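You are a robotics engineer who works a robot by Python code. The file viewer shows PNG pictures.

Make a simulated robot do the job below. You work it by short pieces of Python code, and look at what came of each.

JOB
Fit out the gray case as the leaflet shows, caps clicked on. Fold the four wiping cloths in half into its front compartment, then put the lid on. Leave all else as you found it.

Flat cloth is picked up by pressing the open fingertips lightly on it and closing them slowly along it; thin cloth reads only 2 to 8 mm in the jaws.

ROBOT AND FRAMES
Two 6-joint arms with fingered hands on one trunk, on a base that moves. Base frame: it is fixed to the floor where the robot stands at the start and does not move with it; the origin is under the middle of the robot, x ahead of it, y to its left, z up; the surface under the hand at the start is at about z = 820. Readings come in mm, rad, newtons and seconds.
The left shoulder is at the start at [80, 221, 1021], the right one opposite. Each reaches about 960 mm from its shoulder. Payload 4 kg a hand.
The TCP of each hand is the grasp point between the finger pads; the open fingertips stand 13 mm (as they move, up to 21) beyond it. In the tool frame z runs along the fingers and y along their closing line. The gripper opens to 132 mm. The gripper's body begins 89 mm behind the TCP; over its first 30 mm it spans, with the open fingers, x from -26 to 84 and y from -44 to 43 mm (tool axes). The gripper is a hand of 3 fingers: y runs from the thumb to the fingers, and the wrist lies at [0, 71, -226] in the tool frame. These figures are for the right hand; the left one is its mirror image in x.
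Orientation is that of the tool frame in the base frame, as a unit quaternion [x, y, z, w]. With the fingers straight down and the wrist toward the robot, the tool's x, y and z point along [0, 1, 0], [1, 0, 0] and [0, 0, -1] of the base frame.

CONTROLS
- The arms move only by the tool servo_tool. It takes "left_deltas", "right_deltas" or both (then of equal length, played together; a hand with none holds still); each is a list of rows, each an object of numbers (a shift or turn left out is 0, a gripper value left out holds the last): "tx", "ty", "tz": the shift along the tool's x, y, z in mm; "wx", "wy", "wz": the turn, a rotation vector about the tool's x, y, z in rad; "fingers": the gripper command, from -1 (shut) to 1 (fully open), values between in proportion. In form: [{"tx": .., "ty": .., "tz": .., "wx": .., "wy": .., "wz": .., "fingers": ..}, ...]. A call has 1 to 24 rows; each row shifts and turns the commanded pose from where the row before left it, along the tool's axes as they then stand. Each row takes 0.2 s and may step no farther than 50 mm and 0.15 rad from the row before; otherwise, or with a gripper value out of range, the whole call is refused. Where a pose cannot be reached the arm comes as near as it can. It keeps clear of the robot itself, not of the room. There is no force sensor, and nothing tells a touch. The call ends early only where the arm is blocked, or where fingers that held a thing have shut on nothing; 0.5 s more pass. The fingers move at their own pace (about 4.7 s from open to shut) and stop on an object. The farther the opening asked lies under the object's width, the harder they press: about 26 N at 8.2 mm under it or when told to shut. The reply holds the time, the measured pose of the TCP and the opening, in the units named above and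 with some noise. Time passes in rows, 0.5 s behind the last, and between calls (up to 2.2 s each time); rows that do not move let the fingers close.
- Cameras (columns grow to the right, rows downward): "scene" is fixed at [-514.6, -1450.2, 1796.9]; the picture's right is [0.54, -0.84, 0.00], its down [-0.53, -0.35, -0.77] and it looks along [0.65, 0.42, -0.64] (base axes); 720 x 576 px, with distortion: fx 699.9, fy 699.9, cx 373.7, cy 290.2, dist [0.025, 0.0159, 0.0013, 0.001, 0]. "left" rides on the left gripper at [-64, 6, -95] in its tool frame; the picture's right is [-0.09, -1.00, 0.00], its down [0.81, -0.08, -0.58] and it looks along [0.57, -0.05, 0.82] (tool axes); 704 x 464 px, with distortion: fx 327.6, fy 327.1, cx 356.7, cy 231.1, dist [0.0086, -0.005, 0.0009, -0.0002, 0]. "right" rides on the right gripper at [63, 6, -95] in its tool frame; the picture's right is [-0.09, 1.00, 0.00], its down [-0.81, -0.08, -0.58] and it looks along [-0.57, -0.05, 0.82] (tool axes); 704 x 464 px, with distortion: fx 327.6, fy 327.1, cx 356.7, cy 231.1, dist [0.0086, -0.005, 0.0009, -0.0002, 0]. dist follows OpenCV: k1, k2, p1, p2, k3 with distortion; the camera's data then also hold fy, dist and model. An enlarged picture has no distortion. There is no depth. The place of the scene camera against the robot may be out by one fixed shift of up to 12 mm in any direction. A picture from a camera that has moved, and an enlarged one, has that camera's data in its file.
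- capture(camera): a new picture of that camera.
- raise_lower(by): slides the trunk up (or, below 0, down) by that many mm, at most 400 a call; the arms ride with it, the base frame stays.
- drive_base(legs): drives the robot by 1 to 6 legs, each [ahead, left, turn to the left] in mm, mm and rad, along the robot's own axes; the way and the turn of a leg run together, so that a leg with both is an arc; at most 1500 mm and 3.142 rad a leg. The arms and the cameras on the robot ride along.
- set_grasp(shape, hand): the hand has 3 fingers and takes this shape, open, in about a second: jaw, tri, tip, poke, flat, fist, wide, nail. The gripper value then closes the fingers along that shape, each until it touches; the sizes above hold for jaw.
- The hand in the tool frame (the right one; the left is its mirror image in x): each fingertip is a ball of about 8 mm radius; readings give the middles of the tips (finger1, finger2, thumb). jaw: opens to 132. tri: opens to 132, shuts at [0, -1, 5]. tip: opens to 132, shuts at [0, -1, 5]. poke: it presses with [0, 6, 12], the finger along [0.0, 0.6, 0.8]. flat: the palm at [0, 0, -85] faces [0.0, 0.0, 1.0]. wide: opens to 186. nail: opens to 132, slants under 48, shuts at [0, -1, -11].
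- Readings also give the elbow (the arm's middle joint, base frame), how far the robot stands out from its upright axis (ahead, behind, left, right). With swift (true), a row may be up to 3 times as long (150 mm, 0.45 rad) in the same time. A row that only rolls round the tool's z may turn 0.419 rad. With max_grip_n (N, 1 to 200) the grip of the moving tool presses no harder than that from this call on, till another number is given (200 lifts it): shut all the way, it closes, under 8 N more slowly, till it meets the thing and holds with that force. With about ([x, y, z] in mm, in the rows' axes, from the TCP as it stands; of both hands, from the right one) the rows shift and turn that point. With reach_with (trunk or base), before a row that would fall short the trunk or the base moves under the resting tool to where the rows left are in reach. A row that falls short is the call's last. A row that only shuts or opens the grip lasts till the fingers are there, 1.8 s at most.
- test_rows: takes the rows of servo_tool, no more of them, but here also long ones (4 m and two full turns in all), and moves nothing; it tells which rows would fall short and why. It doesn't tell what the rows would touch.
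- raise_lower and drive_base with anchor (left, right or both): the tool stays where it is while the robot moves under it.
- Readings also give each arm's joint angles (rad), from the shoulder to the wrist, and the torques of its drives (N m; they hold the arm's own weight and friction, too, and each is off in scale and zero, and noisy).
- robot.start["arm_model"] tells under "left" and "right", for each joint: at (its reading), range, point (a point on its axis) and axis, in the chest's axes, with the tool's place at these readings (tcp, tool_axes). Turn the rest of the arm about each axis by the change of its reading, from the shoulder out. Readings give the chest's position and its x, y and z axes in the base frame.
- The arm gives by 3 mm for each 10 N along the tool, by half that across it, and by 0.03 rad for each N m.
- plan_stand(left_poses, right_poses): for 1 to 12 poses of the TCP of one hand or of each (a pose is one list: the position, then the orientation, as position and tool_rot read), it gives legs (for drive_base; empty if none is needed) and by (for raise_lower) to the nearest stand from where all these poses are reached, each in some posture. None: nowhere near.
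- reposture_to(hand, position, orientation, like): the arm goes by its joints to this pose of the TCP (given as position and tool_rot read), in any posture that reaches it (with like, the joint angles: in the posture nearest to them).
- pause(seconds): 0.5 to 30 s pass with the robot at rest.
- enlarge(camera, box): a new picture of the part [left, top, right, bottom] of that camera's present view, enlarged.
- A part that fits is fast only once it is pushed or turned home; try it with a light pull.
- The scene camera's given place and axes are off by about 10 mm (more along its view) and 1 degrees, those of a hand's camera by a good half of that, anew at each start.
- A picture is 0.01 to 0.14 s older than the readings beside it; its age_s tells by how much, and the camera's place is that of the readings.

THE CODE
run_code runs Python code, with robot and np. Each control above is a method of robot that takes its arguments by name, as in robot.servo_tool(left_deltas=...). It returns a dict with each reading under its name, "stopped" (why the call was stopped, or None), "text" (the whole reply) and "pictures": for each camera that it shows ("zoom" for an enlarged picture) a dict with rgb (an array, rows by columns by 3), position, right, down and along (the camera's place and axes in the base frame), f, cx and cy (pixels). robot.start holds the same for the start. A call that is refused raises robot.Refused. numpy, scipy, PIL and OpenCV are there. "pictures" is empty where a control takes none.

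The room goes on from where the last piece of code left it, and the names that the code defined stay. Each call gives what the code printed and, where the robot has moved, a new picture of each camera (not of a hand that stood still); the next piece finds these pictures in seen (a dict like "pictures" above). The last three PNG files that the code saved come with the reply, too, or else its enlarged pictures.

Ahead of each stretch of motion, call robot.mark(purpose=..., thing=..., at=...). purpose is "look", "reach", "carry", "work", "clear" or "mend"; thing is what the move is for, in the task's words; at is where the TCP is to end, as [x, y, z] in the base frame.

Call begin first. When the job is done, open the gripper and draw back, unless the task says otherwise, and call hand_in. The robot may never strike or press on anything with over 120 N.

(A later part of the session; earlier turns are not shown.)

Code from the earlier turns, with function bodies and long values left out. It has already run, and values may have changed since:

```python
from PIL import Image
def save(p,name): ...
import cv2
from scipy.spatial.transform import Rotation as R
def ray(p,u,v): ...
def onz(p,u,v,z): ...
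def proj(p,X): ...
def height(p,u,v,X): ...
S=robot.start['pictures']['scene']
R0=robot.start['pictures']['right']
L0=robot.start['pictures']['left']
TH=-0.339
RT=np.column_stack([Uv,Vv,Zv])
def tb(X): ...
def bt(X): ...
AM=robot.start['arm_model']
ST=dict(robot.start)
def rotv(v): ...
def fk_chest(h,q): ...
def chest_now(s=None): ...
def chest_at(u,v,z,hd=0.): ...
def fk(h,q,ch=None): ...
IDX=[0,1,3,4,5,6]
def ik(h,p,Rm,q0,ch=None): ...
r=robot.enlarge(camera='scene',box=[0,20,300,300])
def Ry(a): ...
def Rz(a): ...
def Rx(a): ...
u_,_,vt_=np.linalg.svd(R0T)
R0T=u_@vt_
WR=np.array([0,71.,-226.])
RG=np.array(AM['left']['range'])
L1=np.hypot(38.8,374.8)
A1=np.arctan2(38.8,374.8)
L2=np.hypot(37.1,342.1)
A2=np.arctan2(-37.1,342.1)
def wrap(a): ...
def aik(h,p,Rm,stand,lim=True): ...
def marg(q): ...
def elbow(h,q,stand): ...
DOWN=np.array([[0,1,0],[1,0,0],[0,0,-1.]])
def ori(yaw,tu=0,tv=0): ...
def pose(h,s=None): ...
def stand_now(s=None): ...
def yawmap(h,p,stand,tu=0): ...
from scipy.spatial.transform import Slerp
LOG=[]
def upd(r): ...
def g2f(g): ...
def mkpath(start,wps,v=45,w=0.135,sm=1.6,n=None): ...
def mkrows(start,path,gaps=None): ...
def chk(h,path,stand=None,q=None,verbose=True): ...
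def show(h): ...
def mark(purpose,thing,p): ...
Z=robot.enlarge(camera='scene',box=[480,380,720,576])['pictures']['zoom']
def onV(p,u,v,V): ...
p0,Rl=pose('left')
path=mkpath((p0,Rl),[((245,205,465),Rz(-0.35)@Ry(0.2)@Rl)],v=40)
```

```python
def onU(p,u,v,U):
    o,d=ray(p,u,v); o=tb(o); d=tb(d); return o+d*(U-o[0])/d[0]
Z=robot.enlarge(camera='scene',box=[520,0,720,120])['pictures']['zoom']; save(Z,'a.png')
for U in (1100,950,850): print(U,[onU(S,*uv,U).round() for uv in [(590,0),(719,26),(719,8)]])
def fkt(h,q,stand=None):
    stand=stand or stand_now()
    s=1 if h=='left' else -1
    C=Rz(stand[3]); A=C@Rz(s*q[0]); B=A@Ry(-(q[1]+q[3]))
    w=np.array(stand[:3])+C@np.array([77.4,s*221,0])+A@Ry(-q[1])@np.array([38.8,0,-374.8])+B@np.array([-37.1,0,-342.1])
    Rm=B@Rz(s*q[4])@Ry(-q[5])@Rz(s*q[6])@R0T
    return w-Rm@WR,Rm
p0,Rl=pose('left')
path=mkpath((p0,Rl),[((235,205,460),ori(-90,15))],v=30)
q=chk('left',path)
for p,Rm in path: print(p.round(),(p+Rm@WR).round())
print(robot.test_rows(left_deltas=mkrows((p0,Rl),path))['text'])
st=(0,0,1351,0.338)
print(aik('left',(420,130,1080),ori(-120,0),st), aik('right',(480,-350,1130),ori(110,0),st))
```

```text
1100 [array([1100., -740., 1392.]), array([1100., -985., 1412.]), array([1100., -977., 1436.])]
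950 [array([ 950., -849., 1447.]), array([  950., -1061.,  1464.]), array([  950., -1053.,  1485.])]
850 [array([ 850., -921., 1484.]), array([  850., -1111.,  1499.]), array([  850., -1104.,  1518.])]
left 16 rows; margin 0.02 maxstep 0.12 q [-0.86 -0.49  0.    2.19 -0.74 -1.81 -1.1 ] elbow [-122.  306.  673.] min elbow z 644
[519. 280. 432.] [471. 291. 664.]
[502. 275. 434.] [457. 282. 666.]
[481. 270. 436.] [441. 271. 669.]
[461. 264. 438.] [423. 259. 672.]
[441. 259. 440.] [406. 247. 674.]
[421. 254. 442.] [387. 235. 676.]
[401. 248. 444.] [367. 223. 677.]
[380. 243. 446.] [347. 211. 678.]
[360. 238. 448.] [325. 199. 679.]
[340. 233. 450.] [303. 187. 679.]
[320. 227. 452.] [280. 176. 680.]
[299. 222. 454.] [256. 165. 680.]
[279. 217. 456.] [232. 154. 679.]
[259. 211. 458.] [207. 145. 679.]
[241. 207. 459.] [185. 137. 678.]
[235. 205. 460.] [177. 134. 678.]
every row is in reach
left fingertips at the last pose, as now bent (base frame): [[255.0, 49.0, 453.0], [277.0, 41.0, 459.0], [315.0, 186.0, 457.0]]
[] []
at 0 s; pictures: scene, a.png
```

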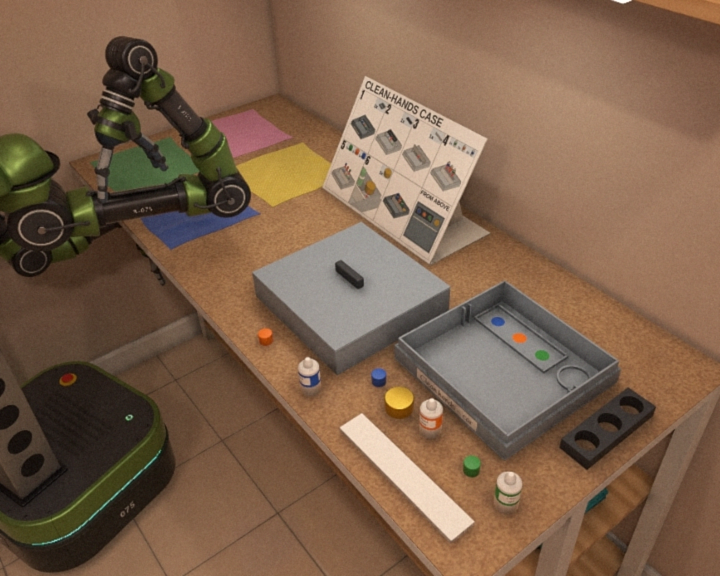

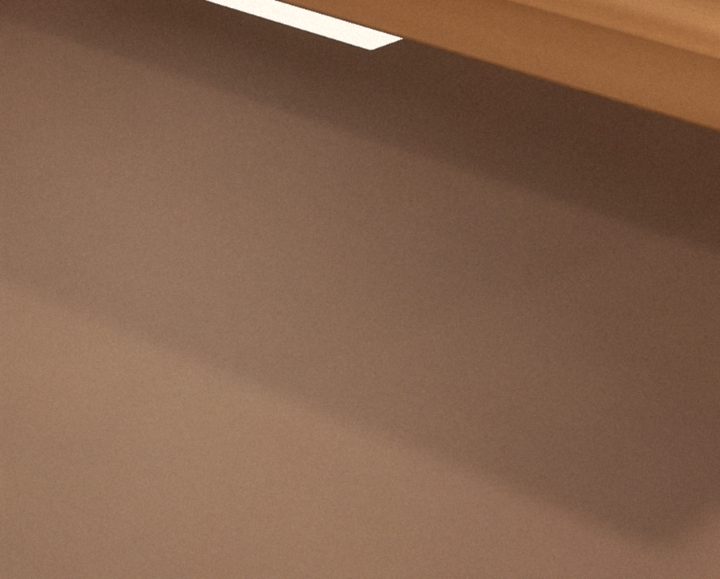

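```python
p0,Rl=pose('left')
path=mkpath((p0,Rl),[((240,235,460),ori(-85,15))],v=30)
q=chk('left',path)
t=robot.test_rows(left_deltas=mkrows((p0,Rl),path))['text']; print(t)
if 'every row' in t:
    mark('clear','left hand out from under the table',path[-1][0])
    r=upd(robot.servo_tool(left_deltas=mkrows((p0,Rl),path,70))); print(r['text'])
    show('left'); print(path[-1][0])
```

```text
left 16 rows; margin 0.02 maxstep 0.12 q [-0.7  -0.5   0.    2.2  -0.73 -1.76 -1.15] elbow [-134.  286.  674.] min elbow z 644
every row is in reach
left fingertips at the last pose, as now bent (base frame): [[275.0, 72.0, 455.0], [298.0, 67.0, 461.0], [324.0, 214.0, 455.0]]
time: 3.7
left_position: [304.4, 141.5, 460.7]
left_tool_rot: [0.984, -0.124, 0.127, 0.027]
left_finger_gap: 68.9
left_shape: jaw
left_fingertips: [[-12.0, 43.3, 4.5], [12.1, 43.6, 4.6], [0.6, -43.4, 4.0]]
left_joint angles: [-0.707, -0.499, 0.0, 2.199, -0.726, -1.766, -1.141]
left_joint torques: [-0.67, -3.01, -0.13, 8.17, -0.53, -0.19, -0.11]
left_elbow: [-31.0, 316.0, 674.0]
right_position: [227.1, -346.7, 1064.2]
right_tool_rot: [0.706, 0.708, -0.001, -0.001]
right_finger_gap: 131.9
right_shape: jaw
right_fingertips: [[12.0, 74.3, 5.2], [-12.8, 74.1, 5.4], [-0.1, -75.6, 4.3]]
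right_joint angles: [0.524, 1.332, 0.0, 2.288, 0.365, 2.009, -0.258]
right_joint torques: [-0.59, 17.66, 1.16, -3.23, 0.27, -0.51, 0.01]
right_elbow: [403.0, -408.0, 969.0]
left joints allow a turn about the tool's z of: [1.396, -0.349]
trunk travel left (down, up): [-274.0, 566.0]
robot x, y, heading: [-1.4, 1.0, -0.001]
stands out: [490.0, 290.0, 390.0, 480.0]
chest position: [1.5, -0.6, 1021.2]
chest axes: [[1.0, 0.0, -0.0015], [0.0, 1.0, 0.0006], [0.0015, -0.0006, 1.0]]
left p [240.  234.7 460.7] yaw -85.10 z [ 0.257  0.001 -0.966] gap 68.9 q [-0.707, -0.499, 0.0, 2.199, -0.726, -1.766, -1.141]
[240. 235. 460.]
at 4 s; pictures: scene, left
```

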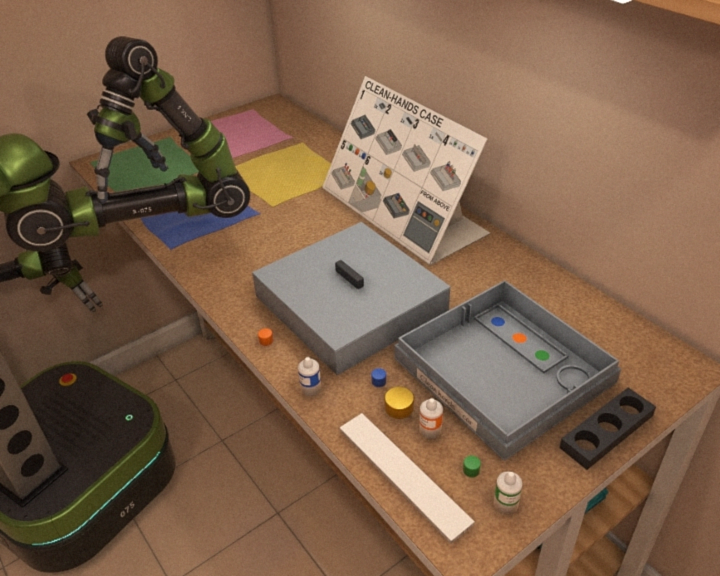

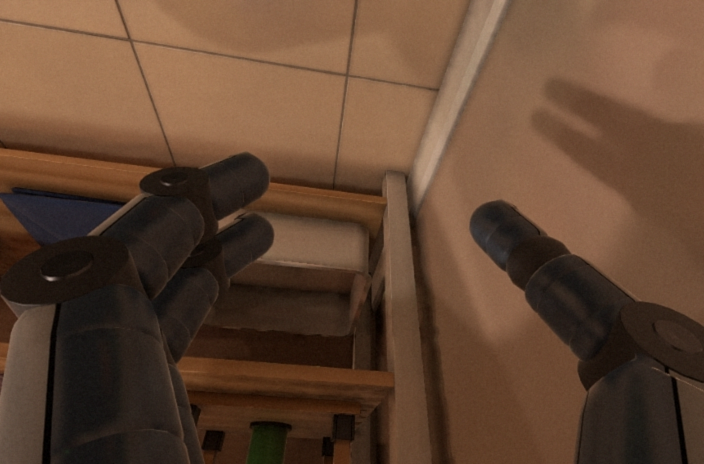

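```python
L1p=seen['left']
def totool(p,h,s):
    P=np.array(s[h+'_position']); Rm=R.from_quat(s[h+'_tool_rot']).as_matrix()
    q=dict(p); q['position']=Rm.T@(p['position']-P)
    for k in ('right','down','along'): q[k]=Rm.T@p[k]
    return q
def onx(p,u,v,x):
    o,d=ray(p,u,v); return o+d*(x-o[0])/d[0]
Lt=totool(L1p,'left',ST); print(Lt['position'],Lt['along'])
for n,uv,x in [('f dip',(174,179),-21),('f pip',(66,265),-24),('f tip',(245,178),-12),('f2 tip',(252,234),12),('t tip',(497,224),0),('t dip',(537,255),-8),('t pip',(672,333),-13)]: print(n,onx(Lt,*uv,x).round(1))
for t in ST['left_fingertips']: print(proj(Lt,t))
Lt0=totool(L0,'left',robot.start)
for n,uv,x in [('f dip',(97,181),-21),('f pip',(47,268),-24),('f tip',(140,172),-12),('t tip',(585,233),0),('t pip',(672,333),-13)]: print(n,onx(Lt0,*uv,x).round(1))
for uv in [(385,195),(410,178),(440,88),(410,176)]: print(tb(onz(L1p,*uv,0)).round())
Z=robot.enlarge(camera='scene',box=[20,230,130,320])['pictures']['zoom']; save(Z,'a.png')
Z=robot.enlarge(camera='scene',box=[75,80,195,210])['pictures']['zoom']; save(Z,'b.png')
```

```text
[-62.757   7.335 -94.835] [ 0.574 -0.053  0.817]
f dip [-21.   50.6 -18.2]
f pip [-24.   50.3 -55.1]
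f tip [-12.   39.3   2.9]
f2 tip [12.  39.7  4.7]
t tip [  0.  -50.7   6.1]
t dip [ -8.  -49.7 -21.8]
t pip [-13.  -62.3 -51.7]
[234.191 174.84 ]
[241.329 233.542]
[478.978 226.972]
f dip [-21.   69.3 -17.9]
f pip [-24.   54.2 -53.3]
f tip [-12.   73.6   6. ]
t tip [  0.  -88.2   9. ]
t pip [-13.  -66.4 -49.2]
[649. 349.   0.]
[590. 388.   0.]
[394. 379.   0.]
[585. 387.   0.]
at 4 s; pictures: a.png, b.png
```

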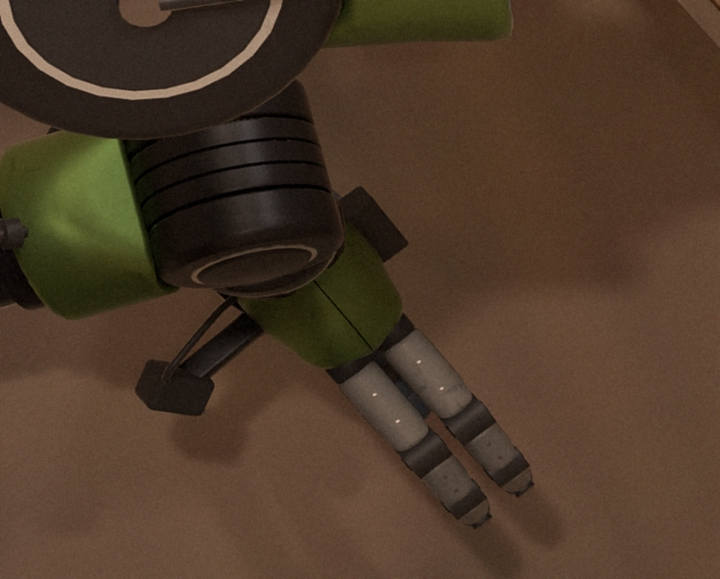

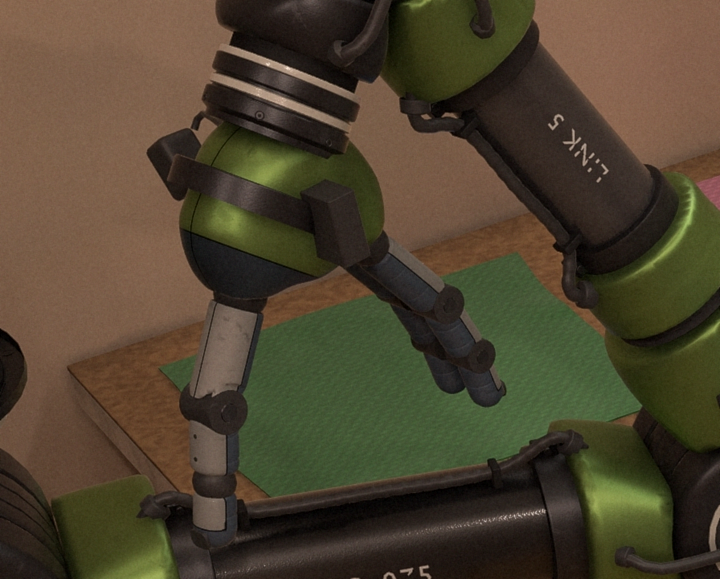

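```python
mark('reach','working height over the table',pose('right')[0]+[0,0,370])
r=upd(robot.raise_lower(by=370)); show('left'); show('right'); print(stand_now())
fin=(200,-945,1391,0)
for yaw in (110,130,150):
  for z in (980,1010): print(yaw,z,aik('right',(700,-1120,z),ori(yaw),fin))
```

```text
left p [240.7 234.7 830.1] yaw -84.99 z [ 0.257  0.001 -0.966] gap 68.9 q [-0.707, -0.499, 0.0, 2.197, -0.724, -1.765, -1.14]
right p [ 329.9 -252.  1433.8] yaw 19.59 z [-0.003 -0.001 -1.   ] gap 131.9 q [0.525, 1.33, 0.0, 2.288, 0.367, 2.009, -0.258]
(np.float64(2.4073370695016267), np.float64(-0.21149050523207702), np.float64(1391.3), 0.338)
110 980 [array([-0.276,  0.212,  0.   ,  1.995, -0.786, -2.   , -2.061]), array([-0.276,  0.212,  0.   ,  1.995,  2.356,  2.   ,  1.081])]
110 1010 []
130 980 [array([-0.26 ,  0.156,  0.   ,  2.071, -0.648, -1.823, -2.307]), array([-0.26 ,  0.156,  0.   ,  2.071,  2.494,  1.823,  0.835])]
130 1010 [array([-0.26 ,  0.202,  0.   ,  2.113, -0.663, -1.893, -2.363]), array([-0.26 ,  0.202,  0.   ,  2.113,  2.478,  1.893,  0.779])]
150 980 [array([-0.222,  0.108,  0.   ,  2.133, -0.456, -1.674, -2.578]), array([-0.222,  0.108,  0.   ,  2.133,  2.686,  1.674,  0.564])]
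150 1010 [array([-0.222,  0.157,  0.   ,  2.175, -0.461, -1.756, -2.618]), array([-0.222,  0.157,  0.   ,  2.175,  2.68 ,  1.756,  0.523])]
at 9 s; pictures: scene, right, left
```

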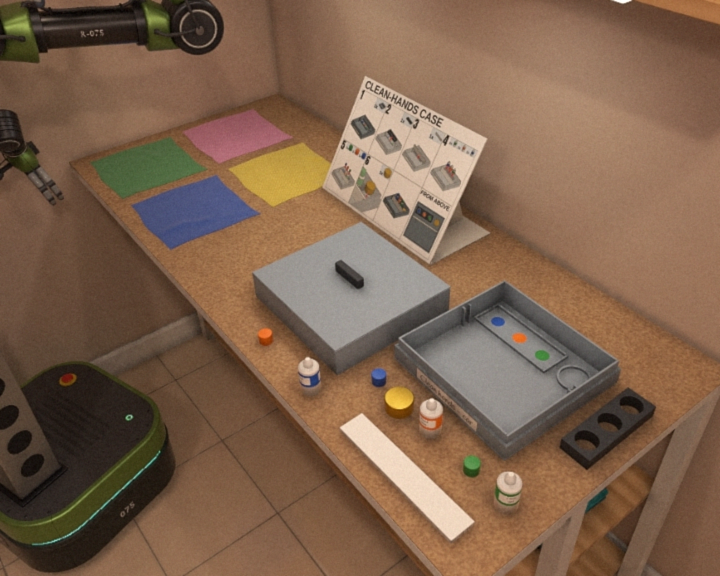

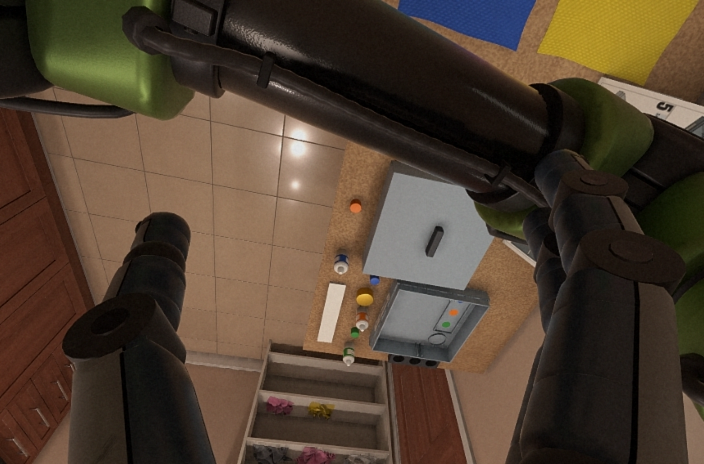

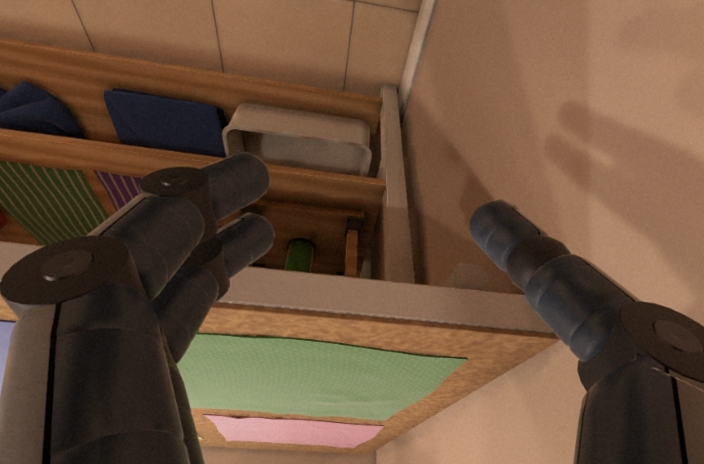

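```python
PICS={}
def keep(name,cam,p=None):
    p=p or seen[cam]
    PICS[name]=dict(pic=p,cam=cam,st=dict(ST))
PICS['R0']=dict(pic=R0,cam='right',st=dict(robot.start)); PICS['L0']=dict(pic=L0,cam='left',st=dict(robot.start))
keep('R1','right'); keep('L1','left'); S1=seen['scene']
ZK=robot.enlarge(camera='scene',box=[60,90,350,270])['pictures']['zoom']; save(ZK,'a.png')
Rr=ori(130,8); q=[x for x in aik('right',(720,-1120,1000),Rr,fin) if x[5]<0][0]; print(q)
p,Rm=fkt('right',q); print(p)
mark('reach','bottle holder',p)
try:
    r=upd(robot.reposture_to(hand='right',position=bt(p).tolist(),orientation=R.from_matrix(RT@Rm).as_quat().tolist(),like=q.tolist())); print(r['text'])
except robot.Refused as e: print('refused',e)
```

```text
[-0.268  0.148  0.     2.121 -0.671 -1.739 -2.263]
[ 551.016    7.123 1000.3  ]
time: 17.2
left_position: [304.9, 142.1, 830.6]
left_tool_rot: [0.984, -0.123, 0.127, 0.027]
left_finger_gap: 68.9
left_shape: jaw
left_fingertips: [[-12.0, 43.3, 4.5], [12.1, 43.6, 4.6], [0.6, -43.4, 4.0]]
left_joint angles: [-0.705, -0.497, 0.0, 2.199, -0.726, -1.766, -1.141]
left_joint torques: [-0.08, -2.58, -0.02, 8.59, -0.55, -0.12, -0.11]
left_elbow: [-31.0, 315.0, 1044.0]
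right_position: [522.1, -176.3, 1000.3]
right_tool_rot: [-0.342, 0.937, -0.022, 0.065]
right_finger_gap: 131.9
right_shape: jaw
right_fingertips: [[12.0, 74.3, 5.2], [-12.8, 74.1, 5.4], [-0.1, -75.6, 4.3]]
right_joint angles: [-0.262, 0.147, 0.0, 2.129, -0.663, -1.744, -2.267]
right_joint torques: [-0.77, 12.73, 1.2, 6.64, -0.28, 0.31, -0.02]
right_elbow: [169.0, -197.0, 1026.0]
trunk travel left (down, up): [-644.0, 196.0]
robot x, y, heading: [-1.4, 1.0, -0.001]
stands out: [580.0, 290.0, 390.0, 310.0]
chest position: [1.7, 0.3, 1391.3]
chest axes: [[1.0, 0.0, -0.0012], [0.0, 1.0, -0.0002], [0.0012, 0.0002, 1.0]]
at 17 s; pictures: scene, right, a.png
```

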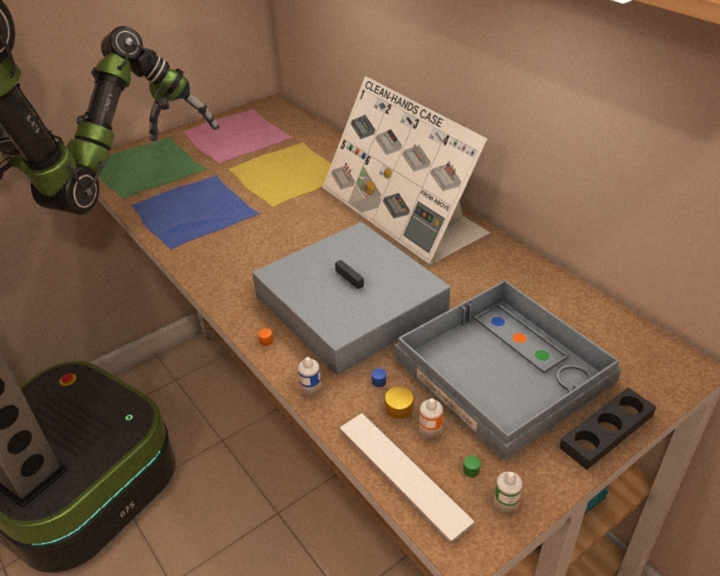

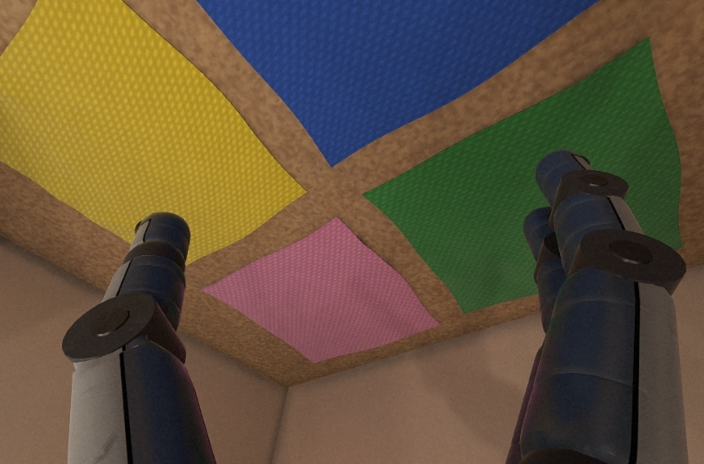

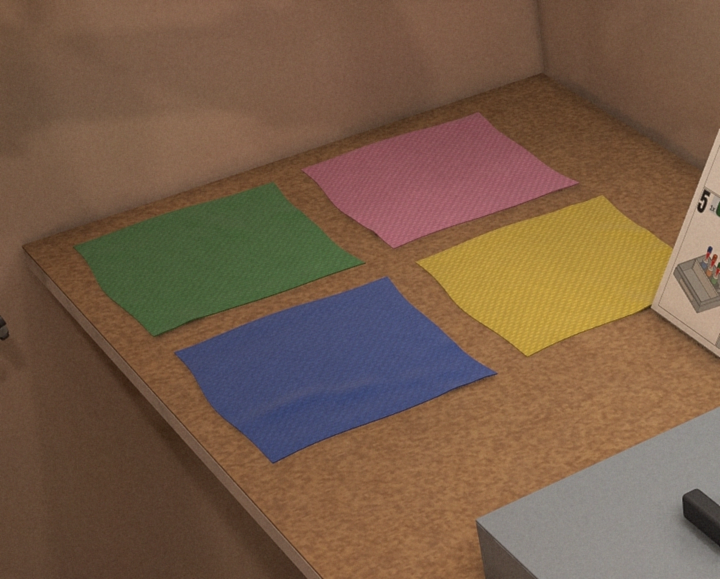

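```python
def hires(cam,k=3,box=None):
    W,H=(720,576) if cam=='scene' else (704,464)
    l,t,rr,b=box or (0,0,W,H)
    tw,th=W/k,H/k
    nx=max(1,int(np.ceil((rr-l)/(tw*0.92)))); ny=max(1,int(np.ceil((b-t)/(th*0.92))))
    xs=np.linspace(l,max(l,rr-tw),nx); ys=np.linspace(t,max(t,b-th),ny)
    f0,cx0,cy0=(699.9,373.7,290.2) if cam=='scene' else (327.6,356.7,231.1)
    f=f0*k; cx=(cx0-l)*k; cy=(cy0-t)*k; w,h=int((rr-l)*k),int((b-t)*k)
    acc=np.zeros((h,w,3),np.float32); cnt=np.zeros((h,w),np.float32); ps=[]
    for y in ys:
        for x in xs:
            x=min(x,W-tw); y=min(y,H-th)
            z=robot.enlarge(camera=cam,box=[int(x),int(y),int(min(W,x+tw)),int(min(H,y+th))])['pictures']['zoom']; ps.append(z)
            s=f/z['f']; M=np.array([[s,0,cx-s*z['cx']],[0,s,cy-s*z['cy']]])
            im=np.asarray(z['rgb']).astype(np.float32)
            m=cv2.warpAffine(np.ones(im.shape[:2],np.float32),M,(w,h)); m=(m>0.999).astype(np.float32)
            acc+=cv2.warpAffine(im,M,(w,h))*m[...,None]; cnt+=m
    out=dict(rgb=(acc/np.maximum(cnt,1)[...,None]).astype(np.uint8),f=f,cx=cx,cy=cy)
    for kk in ('position','right','down','along'): out[kk]=np.mean([z[kk] for z in ps],0)
    out['spread']=np.std([z['position'] for z in ps],0)
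    return out
H=hires('right'); keep('R2','right',H); print(H['rgb'].shape,H['spread'],H['position'],seen['right']['position'])
SK=hires('scene',4,(60,90,350,270)); SA=hires('scene',4,(240,200,720,570))
def leg_to(u,v,hd,st=None):
    x,y,h=ST['robot x, y, heading']; p=tb([x,y,0]); h0=h-TH
    if st: p=np.array([st[0],st[1],0]); h0=st[2]
    d=Rz(-h0)@(np.array([u,v,0])-p); th=hd-h0
    if abs(th)<1e-4: return [float(d[0]),float(d[1]),0.]
    A=np.array([[np.sin(th),-(1-np.cos(th))],[1-np.cos(th),np.sin(th)]])/th
    a=np.linalg.solve(A,d[:2]); return [float(a[0]),float(a[1]),float(th)]
lg=leg_to(-40,-945,0); print(lg)
mark('reach','stand before the gray case',(480,-1120,1000))
r=upd(robot.drive_base(legs=[lg])); print(r['text']); print(stand_now())
save(H,'a.png')
```

```text
(1392, 2112, 3) [0. 0. 0.] [ 456.5 -212.8 1086.8] [ 456.5 -212.8 1086.8]
[-197.7670604253618, -929.9784133923308, -0.338]
time: 22.0
left_position: [-9.0, -842.3, 830.9]
left_tool_rot: [0.951, -0.282, 0.121, 0.046]
left_finger_gap: 68.9
left_shape: jaw
left_fingertips: [[-12.0, 43.3, 4.5], [12.1, 43.6, 4.6], [0.6, -43.4, 4.0]]
left_joint angles: [-0.705, -0.497, 0.0, 2.197, -0.726, -1.766, -1.143]
left_joint torques: [-0.37, -2.41, -0.03, 8.77, -0.5, -0.08, -0.16]
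left_elbow: [-271.0, -569.0, 1044.0]
right_position: [94.3, -1213.8, 1000.3]
right_tool_rot: [-0.184, 0.98, -0.031, 0.062]
right_finger_gap: 131.9
right_shape: jaw
right_fingertips: [[12.0, 74.3, 5.2], [-12.8, 74.1, 5.4], [-0.1, -75.6, 4.3]]
right_joint angles: [-0.262, 0.147, 0.0, 2.128, -0.663, -1.744, -2.267]
right_joint torques: [-0.87, 12.32, 1.14, 6.29, -0.21, 0.41, 0.02]
right_elbow: [-246.0, -1118.0, 1026.0]
trunk travel left (down, up): [-644.0, 196.0]
robot x, y, heading: [-345.3, -877.9, -0.328]
stands out: [580.0, 290.0, 390.0, 310.0]
chest position: [-342.5, -880.0, 1391.3]
chest axes: [[0.947, -0.3213, -0.0008], [0.3213, 0.947, 0.0018], [0.0002, -0.0019, 1.0]]
(np.float64(-30.36866042454314), np.float64(-943.8135379745402), np.float64(1391.3), 0.01100000000000001)
at 22 s; pictures: scene, right, left
```

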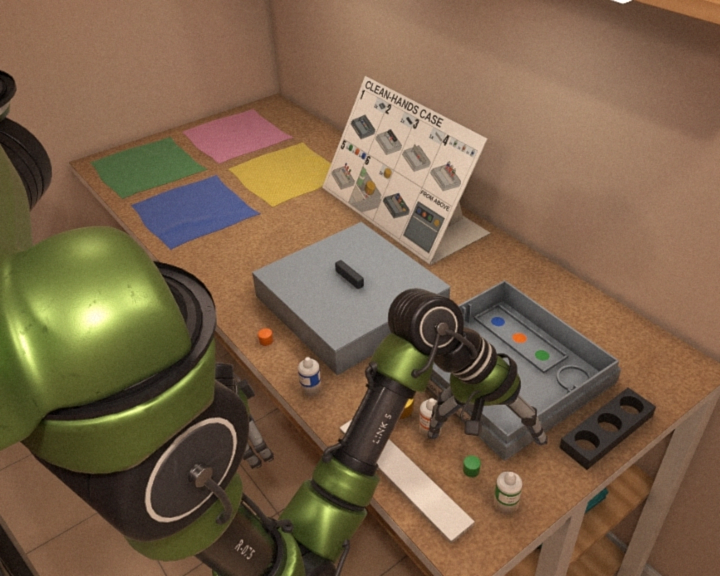

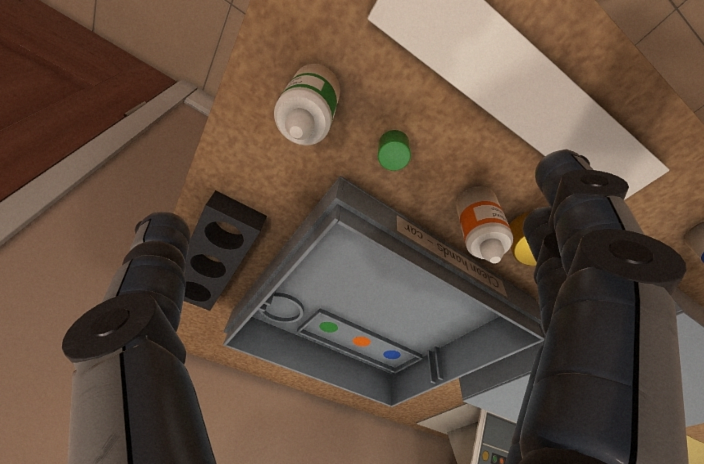

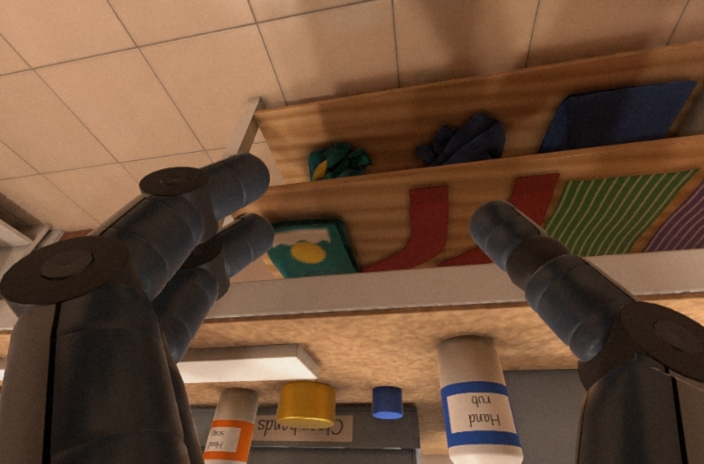

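```python
keep('R3','right',hires('right')); keep('L3','left',hires('left')); 
def crop(p,box,name,k=None,rot=False,marks=()):
    l,t,r_,b=[int(x) for x in box]; im=np.asarray(p['rgb']).astype(np.uint8)[t:b,l:r_].copy()
    k=k or min(1000/im.shape[1],900/im.shape[0])
    im=cv2.resize(im,None,fx=k,fy=k,interpolation=cv2.INTER_CUBIC if k>1 else cv2.INTER_AREA)
    for m in marks:
        cv2.drawMarker(im,(int(round((m[0]-l+.5)*k-.5)),int(round((m[1]-t+.5)*k-.5))),(255,0,0),cv2.MARKER_CROSS,9,1)
    Image.fromarray(im).save(name); return k
crop(PICS['L3']['pic'],(500,900,1700,1392),'a.png',1)
crop(PICS['R3']['pic'],(500,480,1700,1300),'b.png',1)
sn=stand_now(); fin=(200,-945,1391,0)
for p,Rm in [((570,-760,975),ori(-160)),((600,-750,975),ori(-160)),((590,-770,975),ori(-150,5))]:
    print(aik('left',p,Rm,fin))
s0=pose('left'); du=sn[0]-200
path=mkpath(s0,[((285,-790,920),ori(-130,8)),((590+du,-760,980),ori(-160,0))])
chk('left',path)
print(robot.test_rows(left_deltas=mkrows(s0,path))['text'])
print([p.round().tolist() for p,_ in path])
```

```text
[array([-0.261, -0.258,  0.   ,  2.495, -0.379, -1.627, -2.674]), array([-0.261, -0.258,  0.   ,  2.495,  2.763,  1.627,  0.468])]
[array([-0.194, -0.18 ,  0.   ,  2.429, -0.34 , -1.62 , -2.727]), array([-0.194, -0.18 ,  0.   ,  2.429,  2.801,  1.62 ,  0.415])]
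[array([-0.338, -0.234,  0.   ,  2.455, -0.537, -1.619, -2.46 ]), array([-0.338, -0.234,  0.   ,  2.455,  2.604,  1.619,  0.682])]
left 10 rows; margin 0.11 maxstep 0.21 q [-0.26 -0.18  0.    2.45 -0.37 -1.65 -2.69] elbow [  15. -715. 1016.] min elbow z 1016
every row is in reach
left fingertips at the last pose, as now bent (base frame): [[43.0, -823.0, 975.0], [43.0, -847.0, 975.0], [130.0, -834.0, 976.0]]
[[273.0, -797.0, 838.0], [275.0, -795.0, 857.0], [279.0, -793.0, 880.0], [282.0, -791.0, 902.0], [291.0, -788.0, 922.0], [306.0, -782.0, 937.0], [323.0, -775.0, 951.0], [340.0, -768.0, 964.0], [355.0, -762.0, 976.0], [360.0, -760.0, 980.0]]
at 22 s; pictures: scene, a.png, b.png
```

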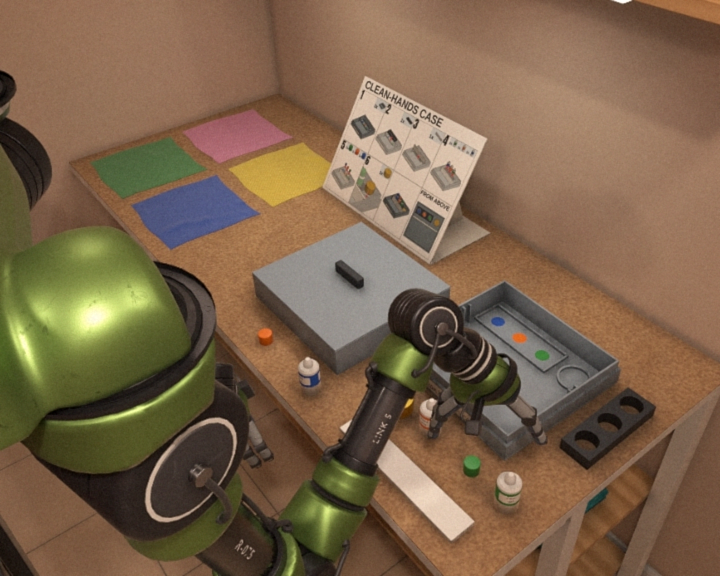

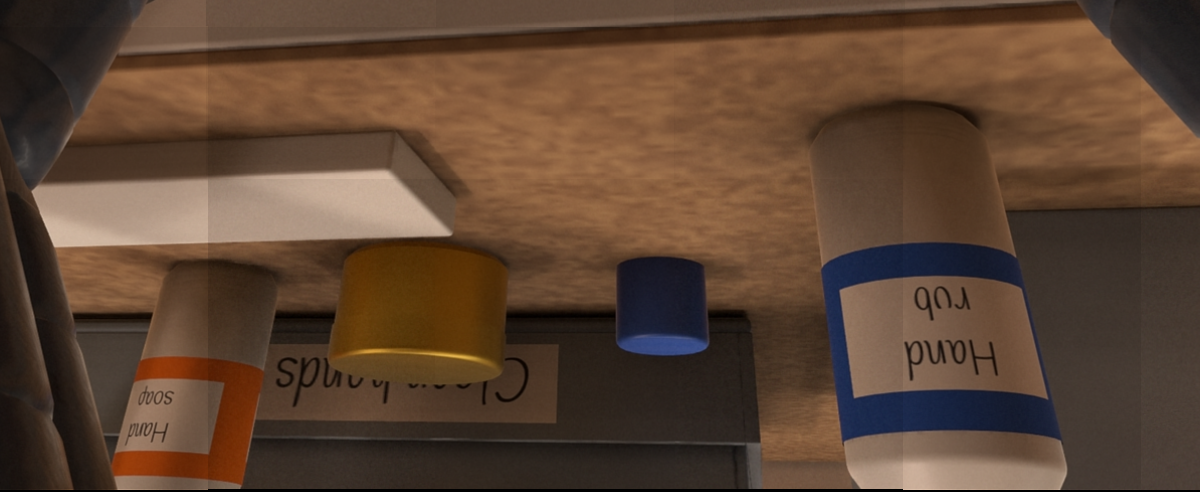

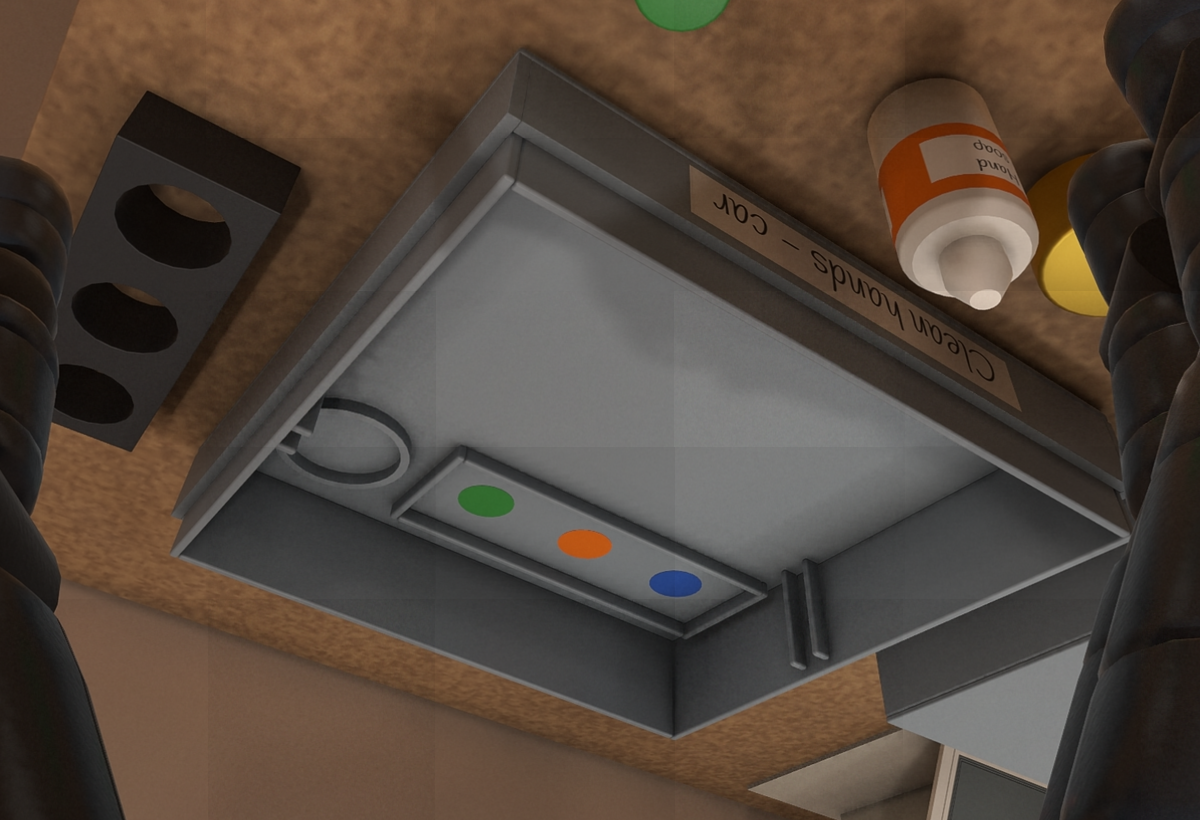

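```python
CMD={}
def run(paths,gaps=None,starts=None,**kw):
    """paths: dict hand->list of poses"""
    args={}
    n=max(len(p) for p in paths.values())
    rows={}
    for h,p in paths.items():
        p=list(p)+[p[-1]]*(n-len(p))
        s=(starts or {}).get(h) or pose(h)
        g=(gaps or {}).get(h)
        if g is not None and not np.isscalar(g): g=list(g)+[None]*(n-len(g))
        rows[h]=mkrows(s,p,g); CMD[h]=p[-1]
    for i in range(0,n,24):
        r=upd(robot.servo_tool(**{h+'_deltas':rows[h][i:i+24] for h in rows},**kw))
        if r.get('stopped'): print(r['text']); break
    for h in paths:
        p,Rm=pose(h); show(h)
        print('   err',(p-CMD[h][0]).round(1),np.degrees(R.from_matrix(Rm@CMD[h][1].T).as_rotvec()).round(2),'t',ST['time'])
    return r
mark('reach','divider (left hand above the table)',path[-1][0])
r=run({'left':path})
keep('L4','left',hires('left'))
lg=leg_to(200,-945,0); print(lg)
mark('reach','bottle holder',(720,-1120,1000))
r=upd(robot.drive_base(legs=[lg])); print(r['text']); print(stand_now())
keep('R5','right',hires('right')); keep('L5','left',hires('left'))
```

```text
left p [ 358.6 -758.5  979.9] yaw -159.93 z [ 0.004  0.    -1.   ] gap 68.9 q [-0.269, -0.195, 0.0, 2.461, -0.379, -1.649, -2.686]
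   err [-1.   1.5 -0.1] [ 0.01 -0.26  0.07] t 25.2
[233.54046449503284, -3.9973610171765146, -0.01100000000000001]
time: 27.9
left_position: [304.6, -919.0, 979.9]
left_tool_rot: [-0.707, 0.707, -0.001, 0.001]
left_finger_gap: 68.9
left_shape: jaw
left_fingertips: [[-12.0, 43.3, 4.5], [12.1, 43.6, 4.6], [0.6, -43.4, 4.0]]
left_joint angles: [-0.269, -0.194, 0.0, 2.459, -0.377, -1.651, -2.686]
left_joint torques: [-0.15, 4.43, -0.21, 7.6, -0.16, 0.42, -0.24]
left_elbow: [-4.0, -755.0, 1016.0]
right_position: [309.8, -1295.9, 1000.8]
right_tool_rot: [-0.179, 0.981, -0.033, 0.061]
right_finger_gap: 131.9
right_shape: jaw
right_fingertips: [[12.0, 74.3, 5.2], [-12.8, 74.1, 5.4], [-0.1, -75.6, 4.3]]
right_joint angles: [-0.262, 0.145, 0.0, 2.131, -0.663, -1.744, -2.267]
right_joint torques: [-0.36, 12.83, 1.15, 6.06, -0.19, 0.49, 0.06]
right_elbow: [-30.0, -1199.0, 1026.0]
trunk travel left (down, up): [-644.0, 196.0]
robot x, y, heading: [-125.7, -955.8, -0.339]
stands out: [580.0, 290.0, 310.0, 310.0]
chest position: [-122.3, -957.1, 1391.3]
chest axes: [[0.9435, -0.3315, -0.001], [0.3315, 0.9435, -0.0001], [0.0009, -0.0002, 1.0]]
(np.float64(202.93840254850176), np.float64(-943.2993717643737), np.float64(1391.3), 0.0)
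at 28 s; pictures: scene, right, left, 148_zoom.png, 149_zoom.png, 150_zoom.png
```

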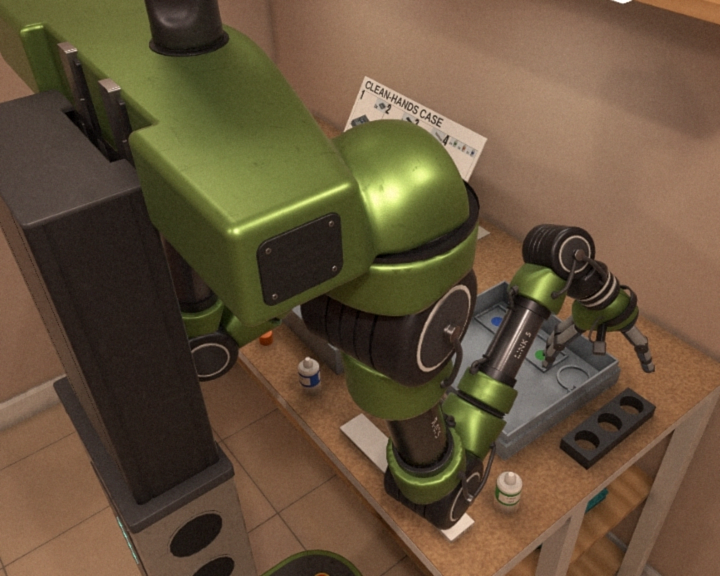

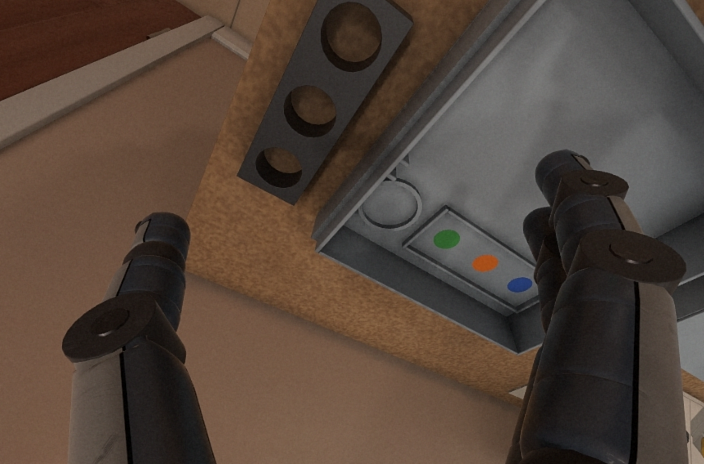

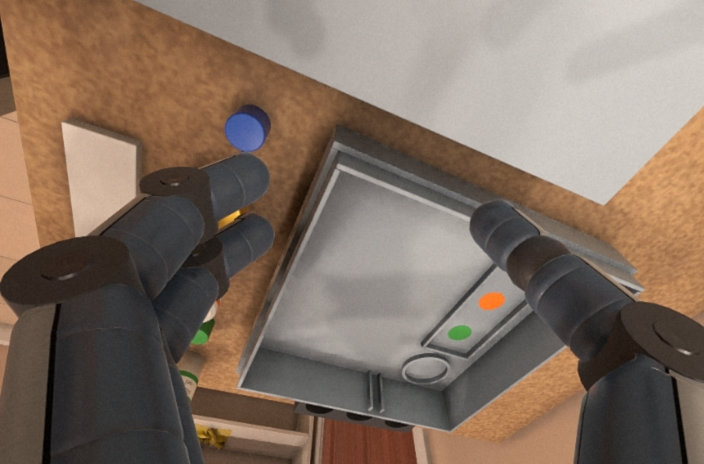

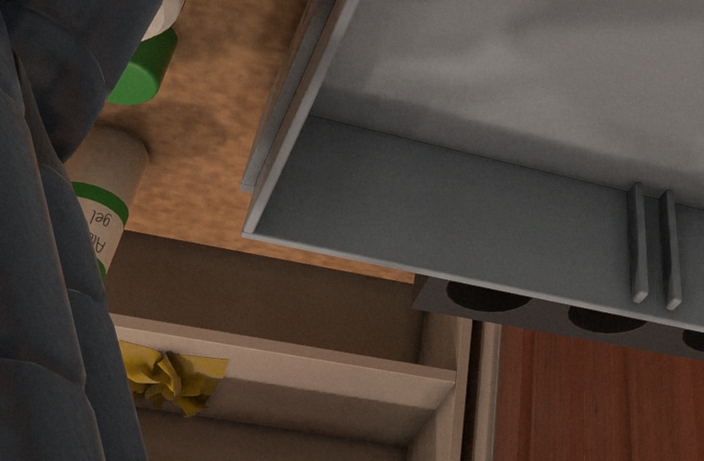

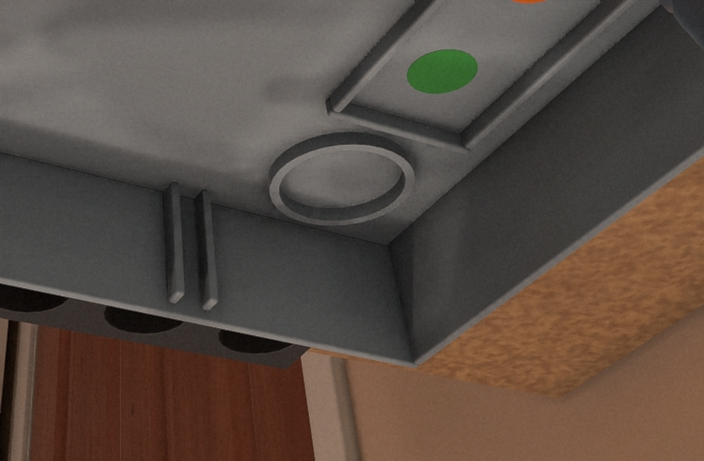

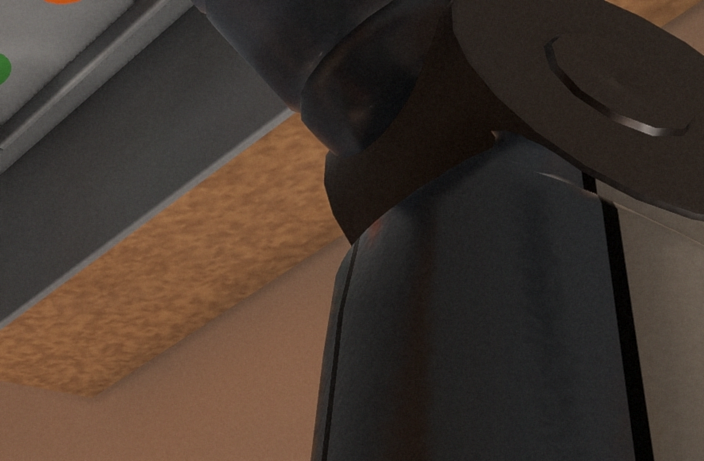

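```python
PICS['SA']=dict(pic=SA,cam='scene',st=None); PICS['SK']=dict(pic=SK,cam='scene',st=None)
CAL={c:np.zeros(6) for c in ('scene','left','right')}
PADJ={}
def camT(name,cal=None,adj=None):
    e=PICS[name]; p=e['pic']; Rc=RT.T@np.column_stack([p['right'],p['down'],p['along']]); t=tb(p['position'])
    c=(cal or CAL)[e['cam']]+((adj if adj is not None else PADJ).get(name,0))
    return t+Rc@c[:3], Rc@rotv(c[3:])
def P2(name,X,cam=None):
    p=PICS[name]['pic']; t,Rc=cam or camT(name); c=(np.asarray(X,float)-t)@Rc
    x,y=c[...,0]/c[...,2],c[...,1]/c[...,2]
    if p.get('dist') is not None:
        k1,k2,p1,p2,k3=p['dist']; r2=x*x+y*y; s=1+k1*r2+k2*r2*r2
        x,y=x*s+2*p1*x*y+p2*(r2+2*x*x), y*s+p1*(r2+2*y*y)+2*p2*x*y
    u=np.stack([p['cx']+p['f']*x,p['cy']+p.get('fy',p['f'])*y],-1)
    return np.where(c[...,2:3]>1,u,-1e4)
def RAY(name,uv,cam=None):
    p=PICS[name]['pic']; t,Rc=cam or camT(name); uv=np.asarray(uv,float)
    if p.get('dist') is not None:
        K=np.array([[p['f'],0,p['cx']],[0,p.get('fy',p['f']),p['cy']],[0,0,1.]])
        xy=cv2.undistortPoints(uv.reshape(-1,1,2),K,np.array(p['dist'],float)).reshape(uv.shape)
    else: xy=(uv-[p['cx'],p['cy']])/p['f']
    d=np.concatenate([xy,np.ones(xy.shape[:-1]+(1,))],-1)@Rc.T
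    return t,d/np.linalg.norm(d,axis=-1,keepdims=True)
def ONZ(name,uv,z,cam=None):
    o,d=RAY(name,uv,cam); return o+d*((z-o[2])/d[...,2:3])
def rect(name,z,U,V,s=0.5):
    """top view: rows go from U[1] down to U[0], columns from V[1] to V[0]"""
    us=np.arange(U[1],U[0],-s); vs=np.arange(V[1],V[0],-s)
    G=np.stack(list(np.meshgrid(us,vs,indexing='ij'))+[np.full((len(us),len(vs)),float(z))],-1)
    m=P2(name,G).astype(np.float32)
    return cv2.remap(np.asarray(PICS[name]['pic']['rgb']).astype(np.uint8),m[...,0],m[...,1],cv2.INTER_LINEAR)
for n,e in PICS.items():
    if e['st']: 
        q=totool(e['pic'],e['cam'],e['st']); print(n,q['position'],q['along'],q['right'])
ims=[rect(n,820,(380,1100),(-1230,-560),1.4) for n in ('SA','R3','R5','L4','L5','R1')]
Image.fromarray(np.vstack([np.hstack(ims[:3]),np.hstack(ims[3:])])).save('a.png')
```

```text
R0 [ 63.685   5.212 -94.815] [-0.574 -0.053  0.817] [-0.094  0.996 -0.002]
L0 [-64.934   6.477 -94.43 ] [ 0.572 -0.054  0.818] [-0.093 -0.996 -0.   ]
R1 [ 63.584   5.512 -94.716] [-0.573 -0.054  0.818] [-0.094  0.996 -0.001]
L1 [-62.674   7.257 -94.711] [ 0.574 -0.053  0.817] [-0.092 -0.996  0.   ]
R2 [ 63.962   6.533 -94.784] [-0.572 -0.056  0.818] [-0.094  0.996  0.002]
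R3 [ 63.882   6.241 -94.775] [-0.572 -0.055  0.818] [-0.093  0.996  0.002]
L3 [-62.395   6.879 -94.5  ] [ 0.574 -0.053  0.817] [-0.092 -0.996  0.001]
L4 [-62.033   5.395 -95.013] [ 0.574 -0.053  0.817] [-0.092 -0.996 -0.001]
R5 [ 63.891   6.366 -94.761] [-0.572 -0.055  0.818] [-0.093  0.996  0.002]
L5 [-62.1     5.432 -94.916] [ 0.575 -0.052  0.817] [-0.092 -0.996  0.001]
at 28 s; pictures: a.png
```

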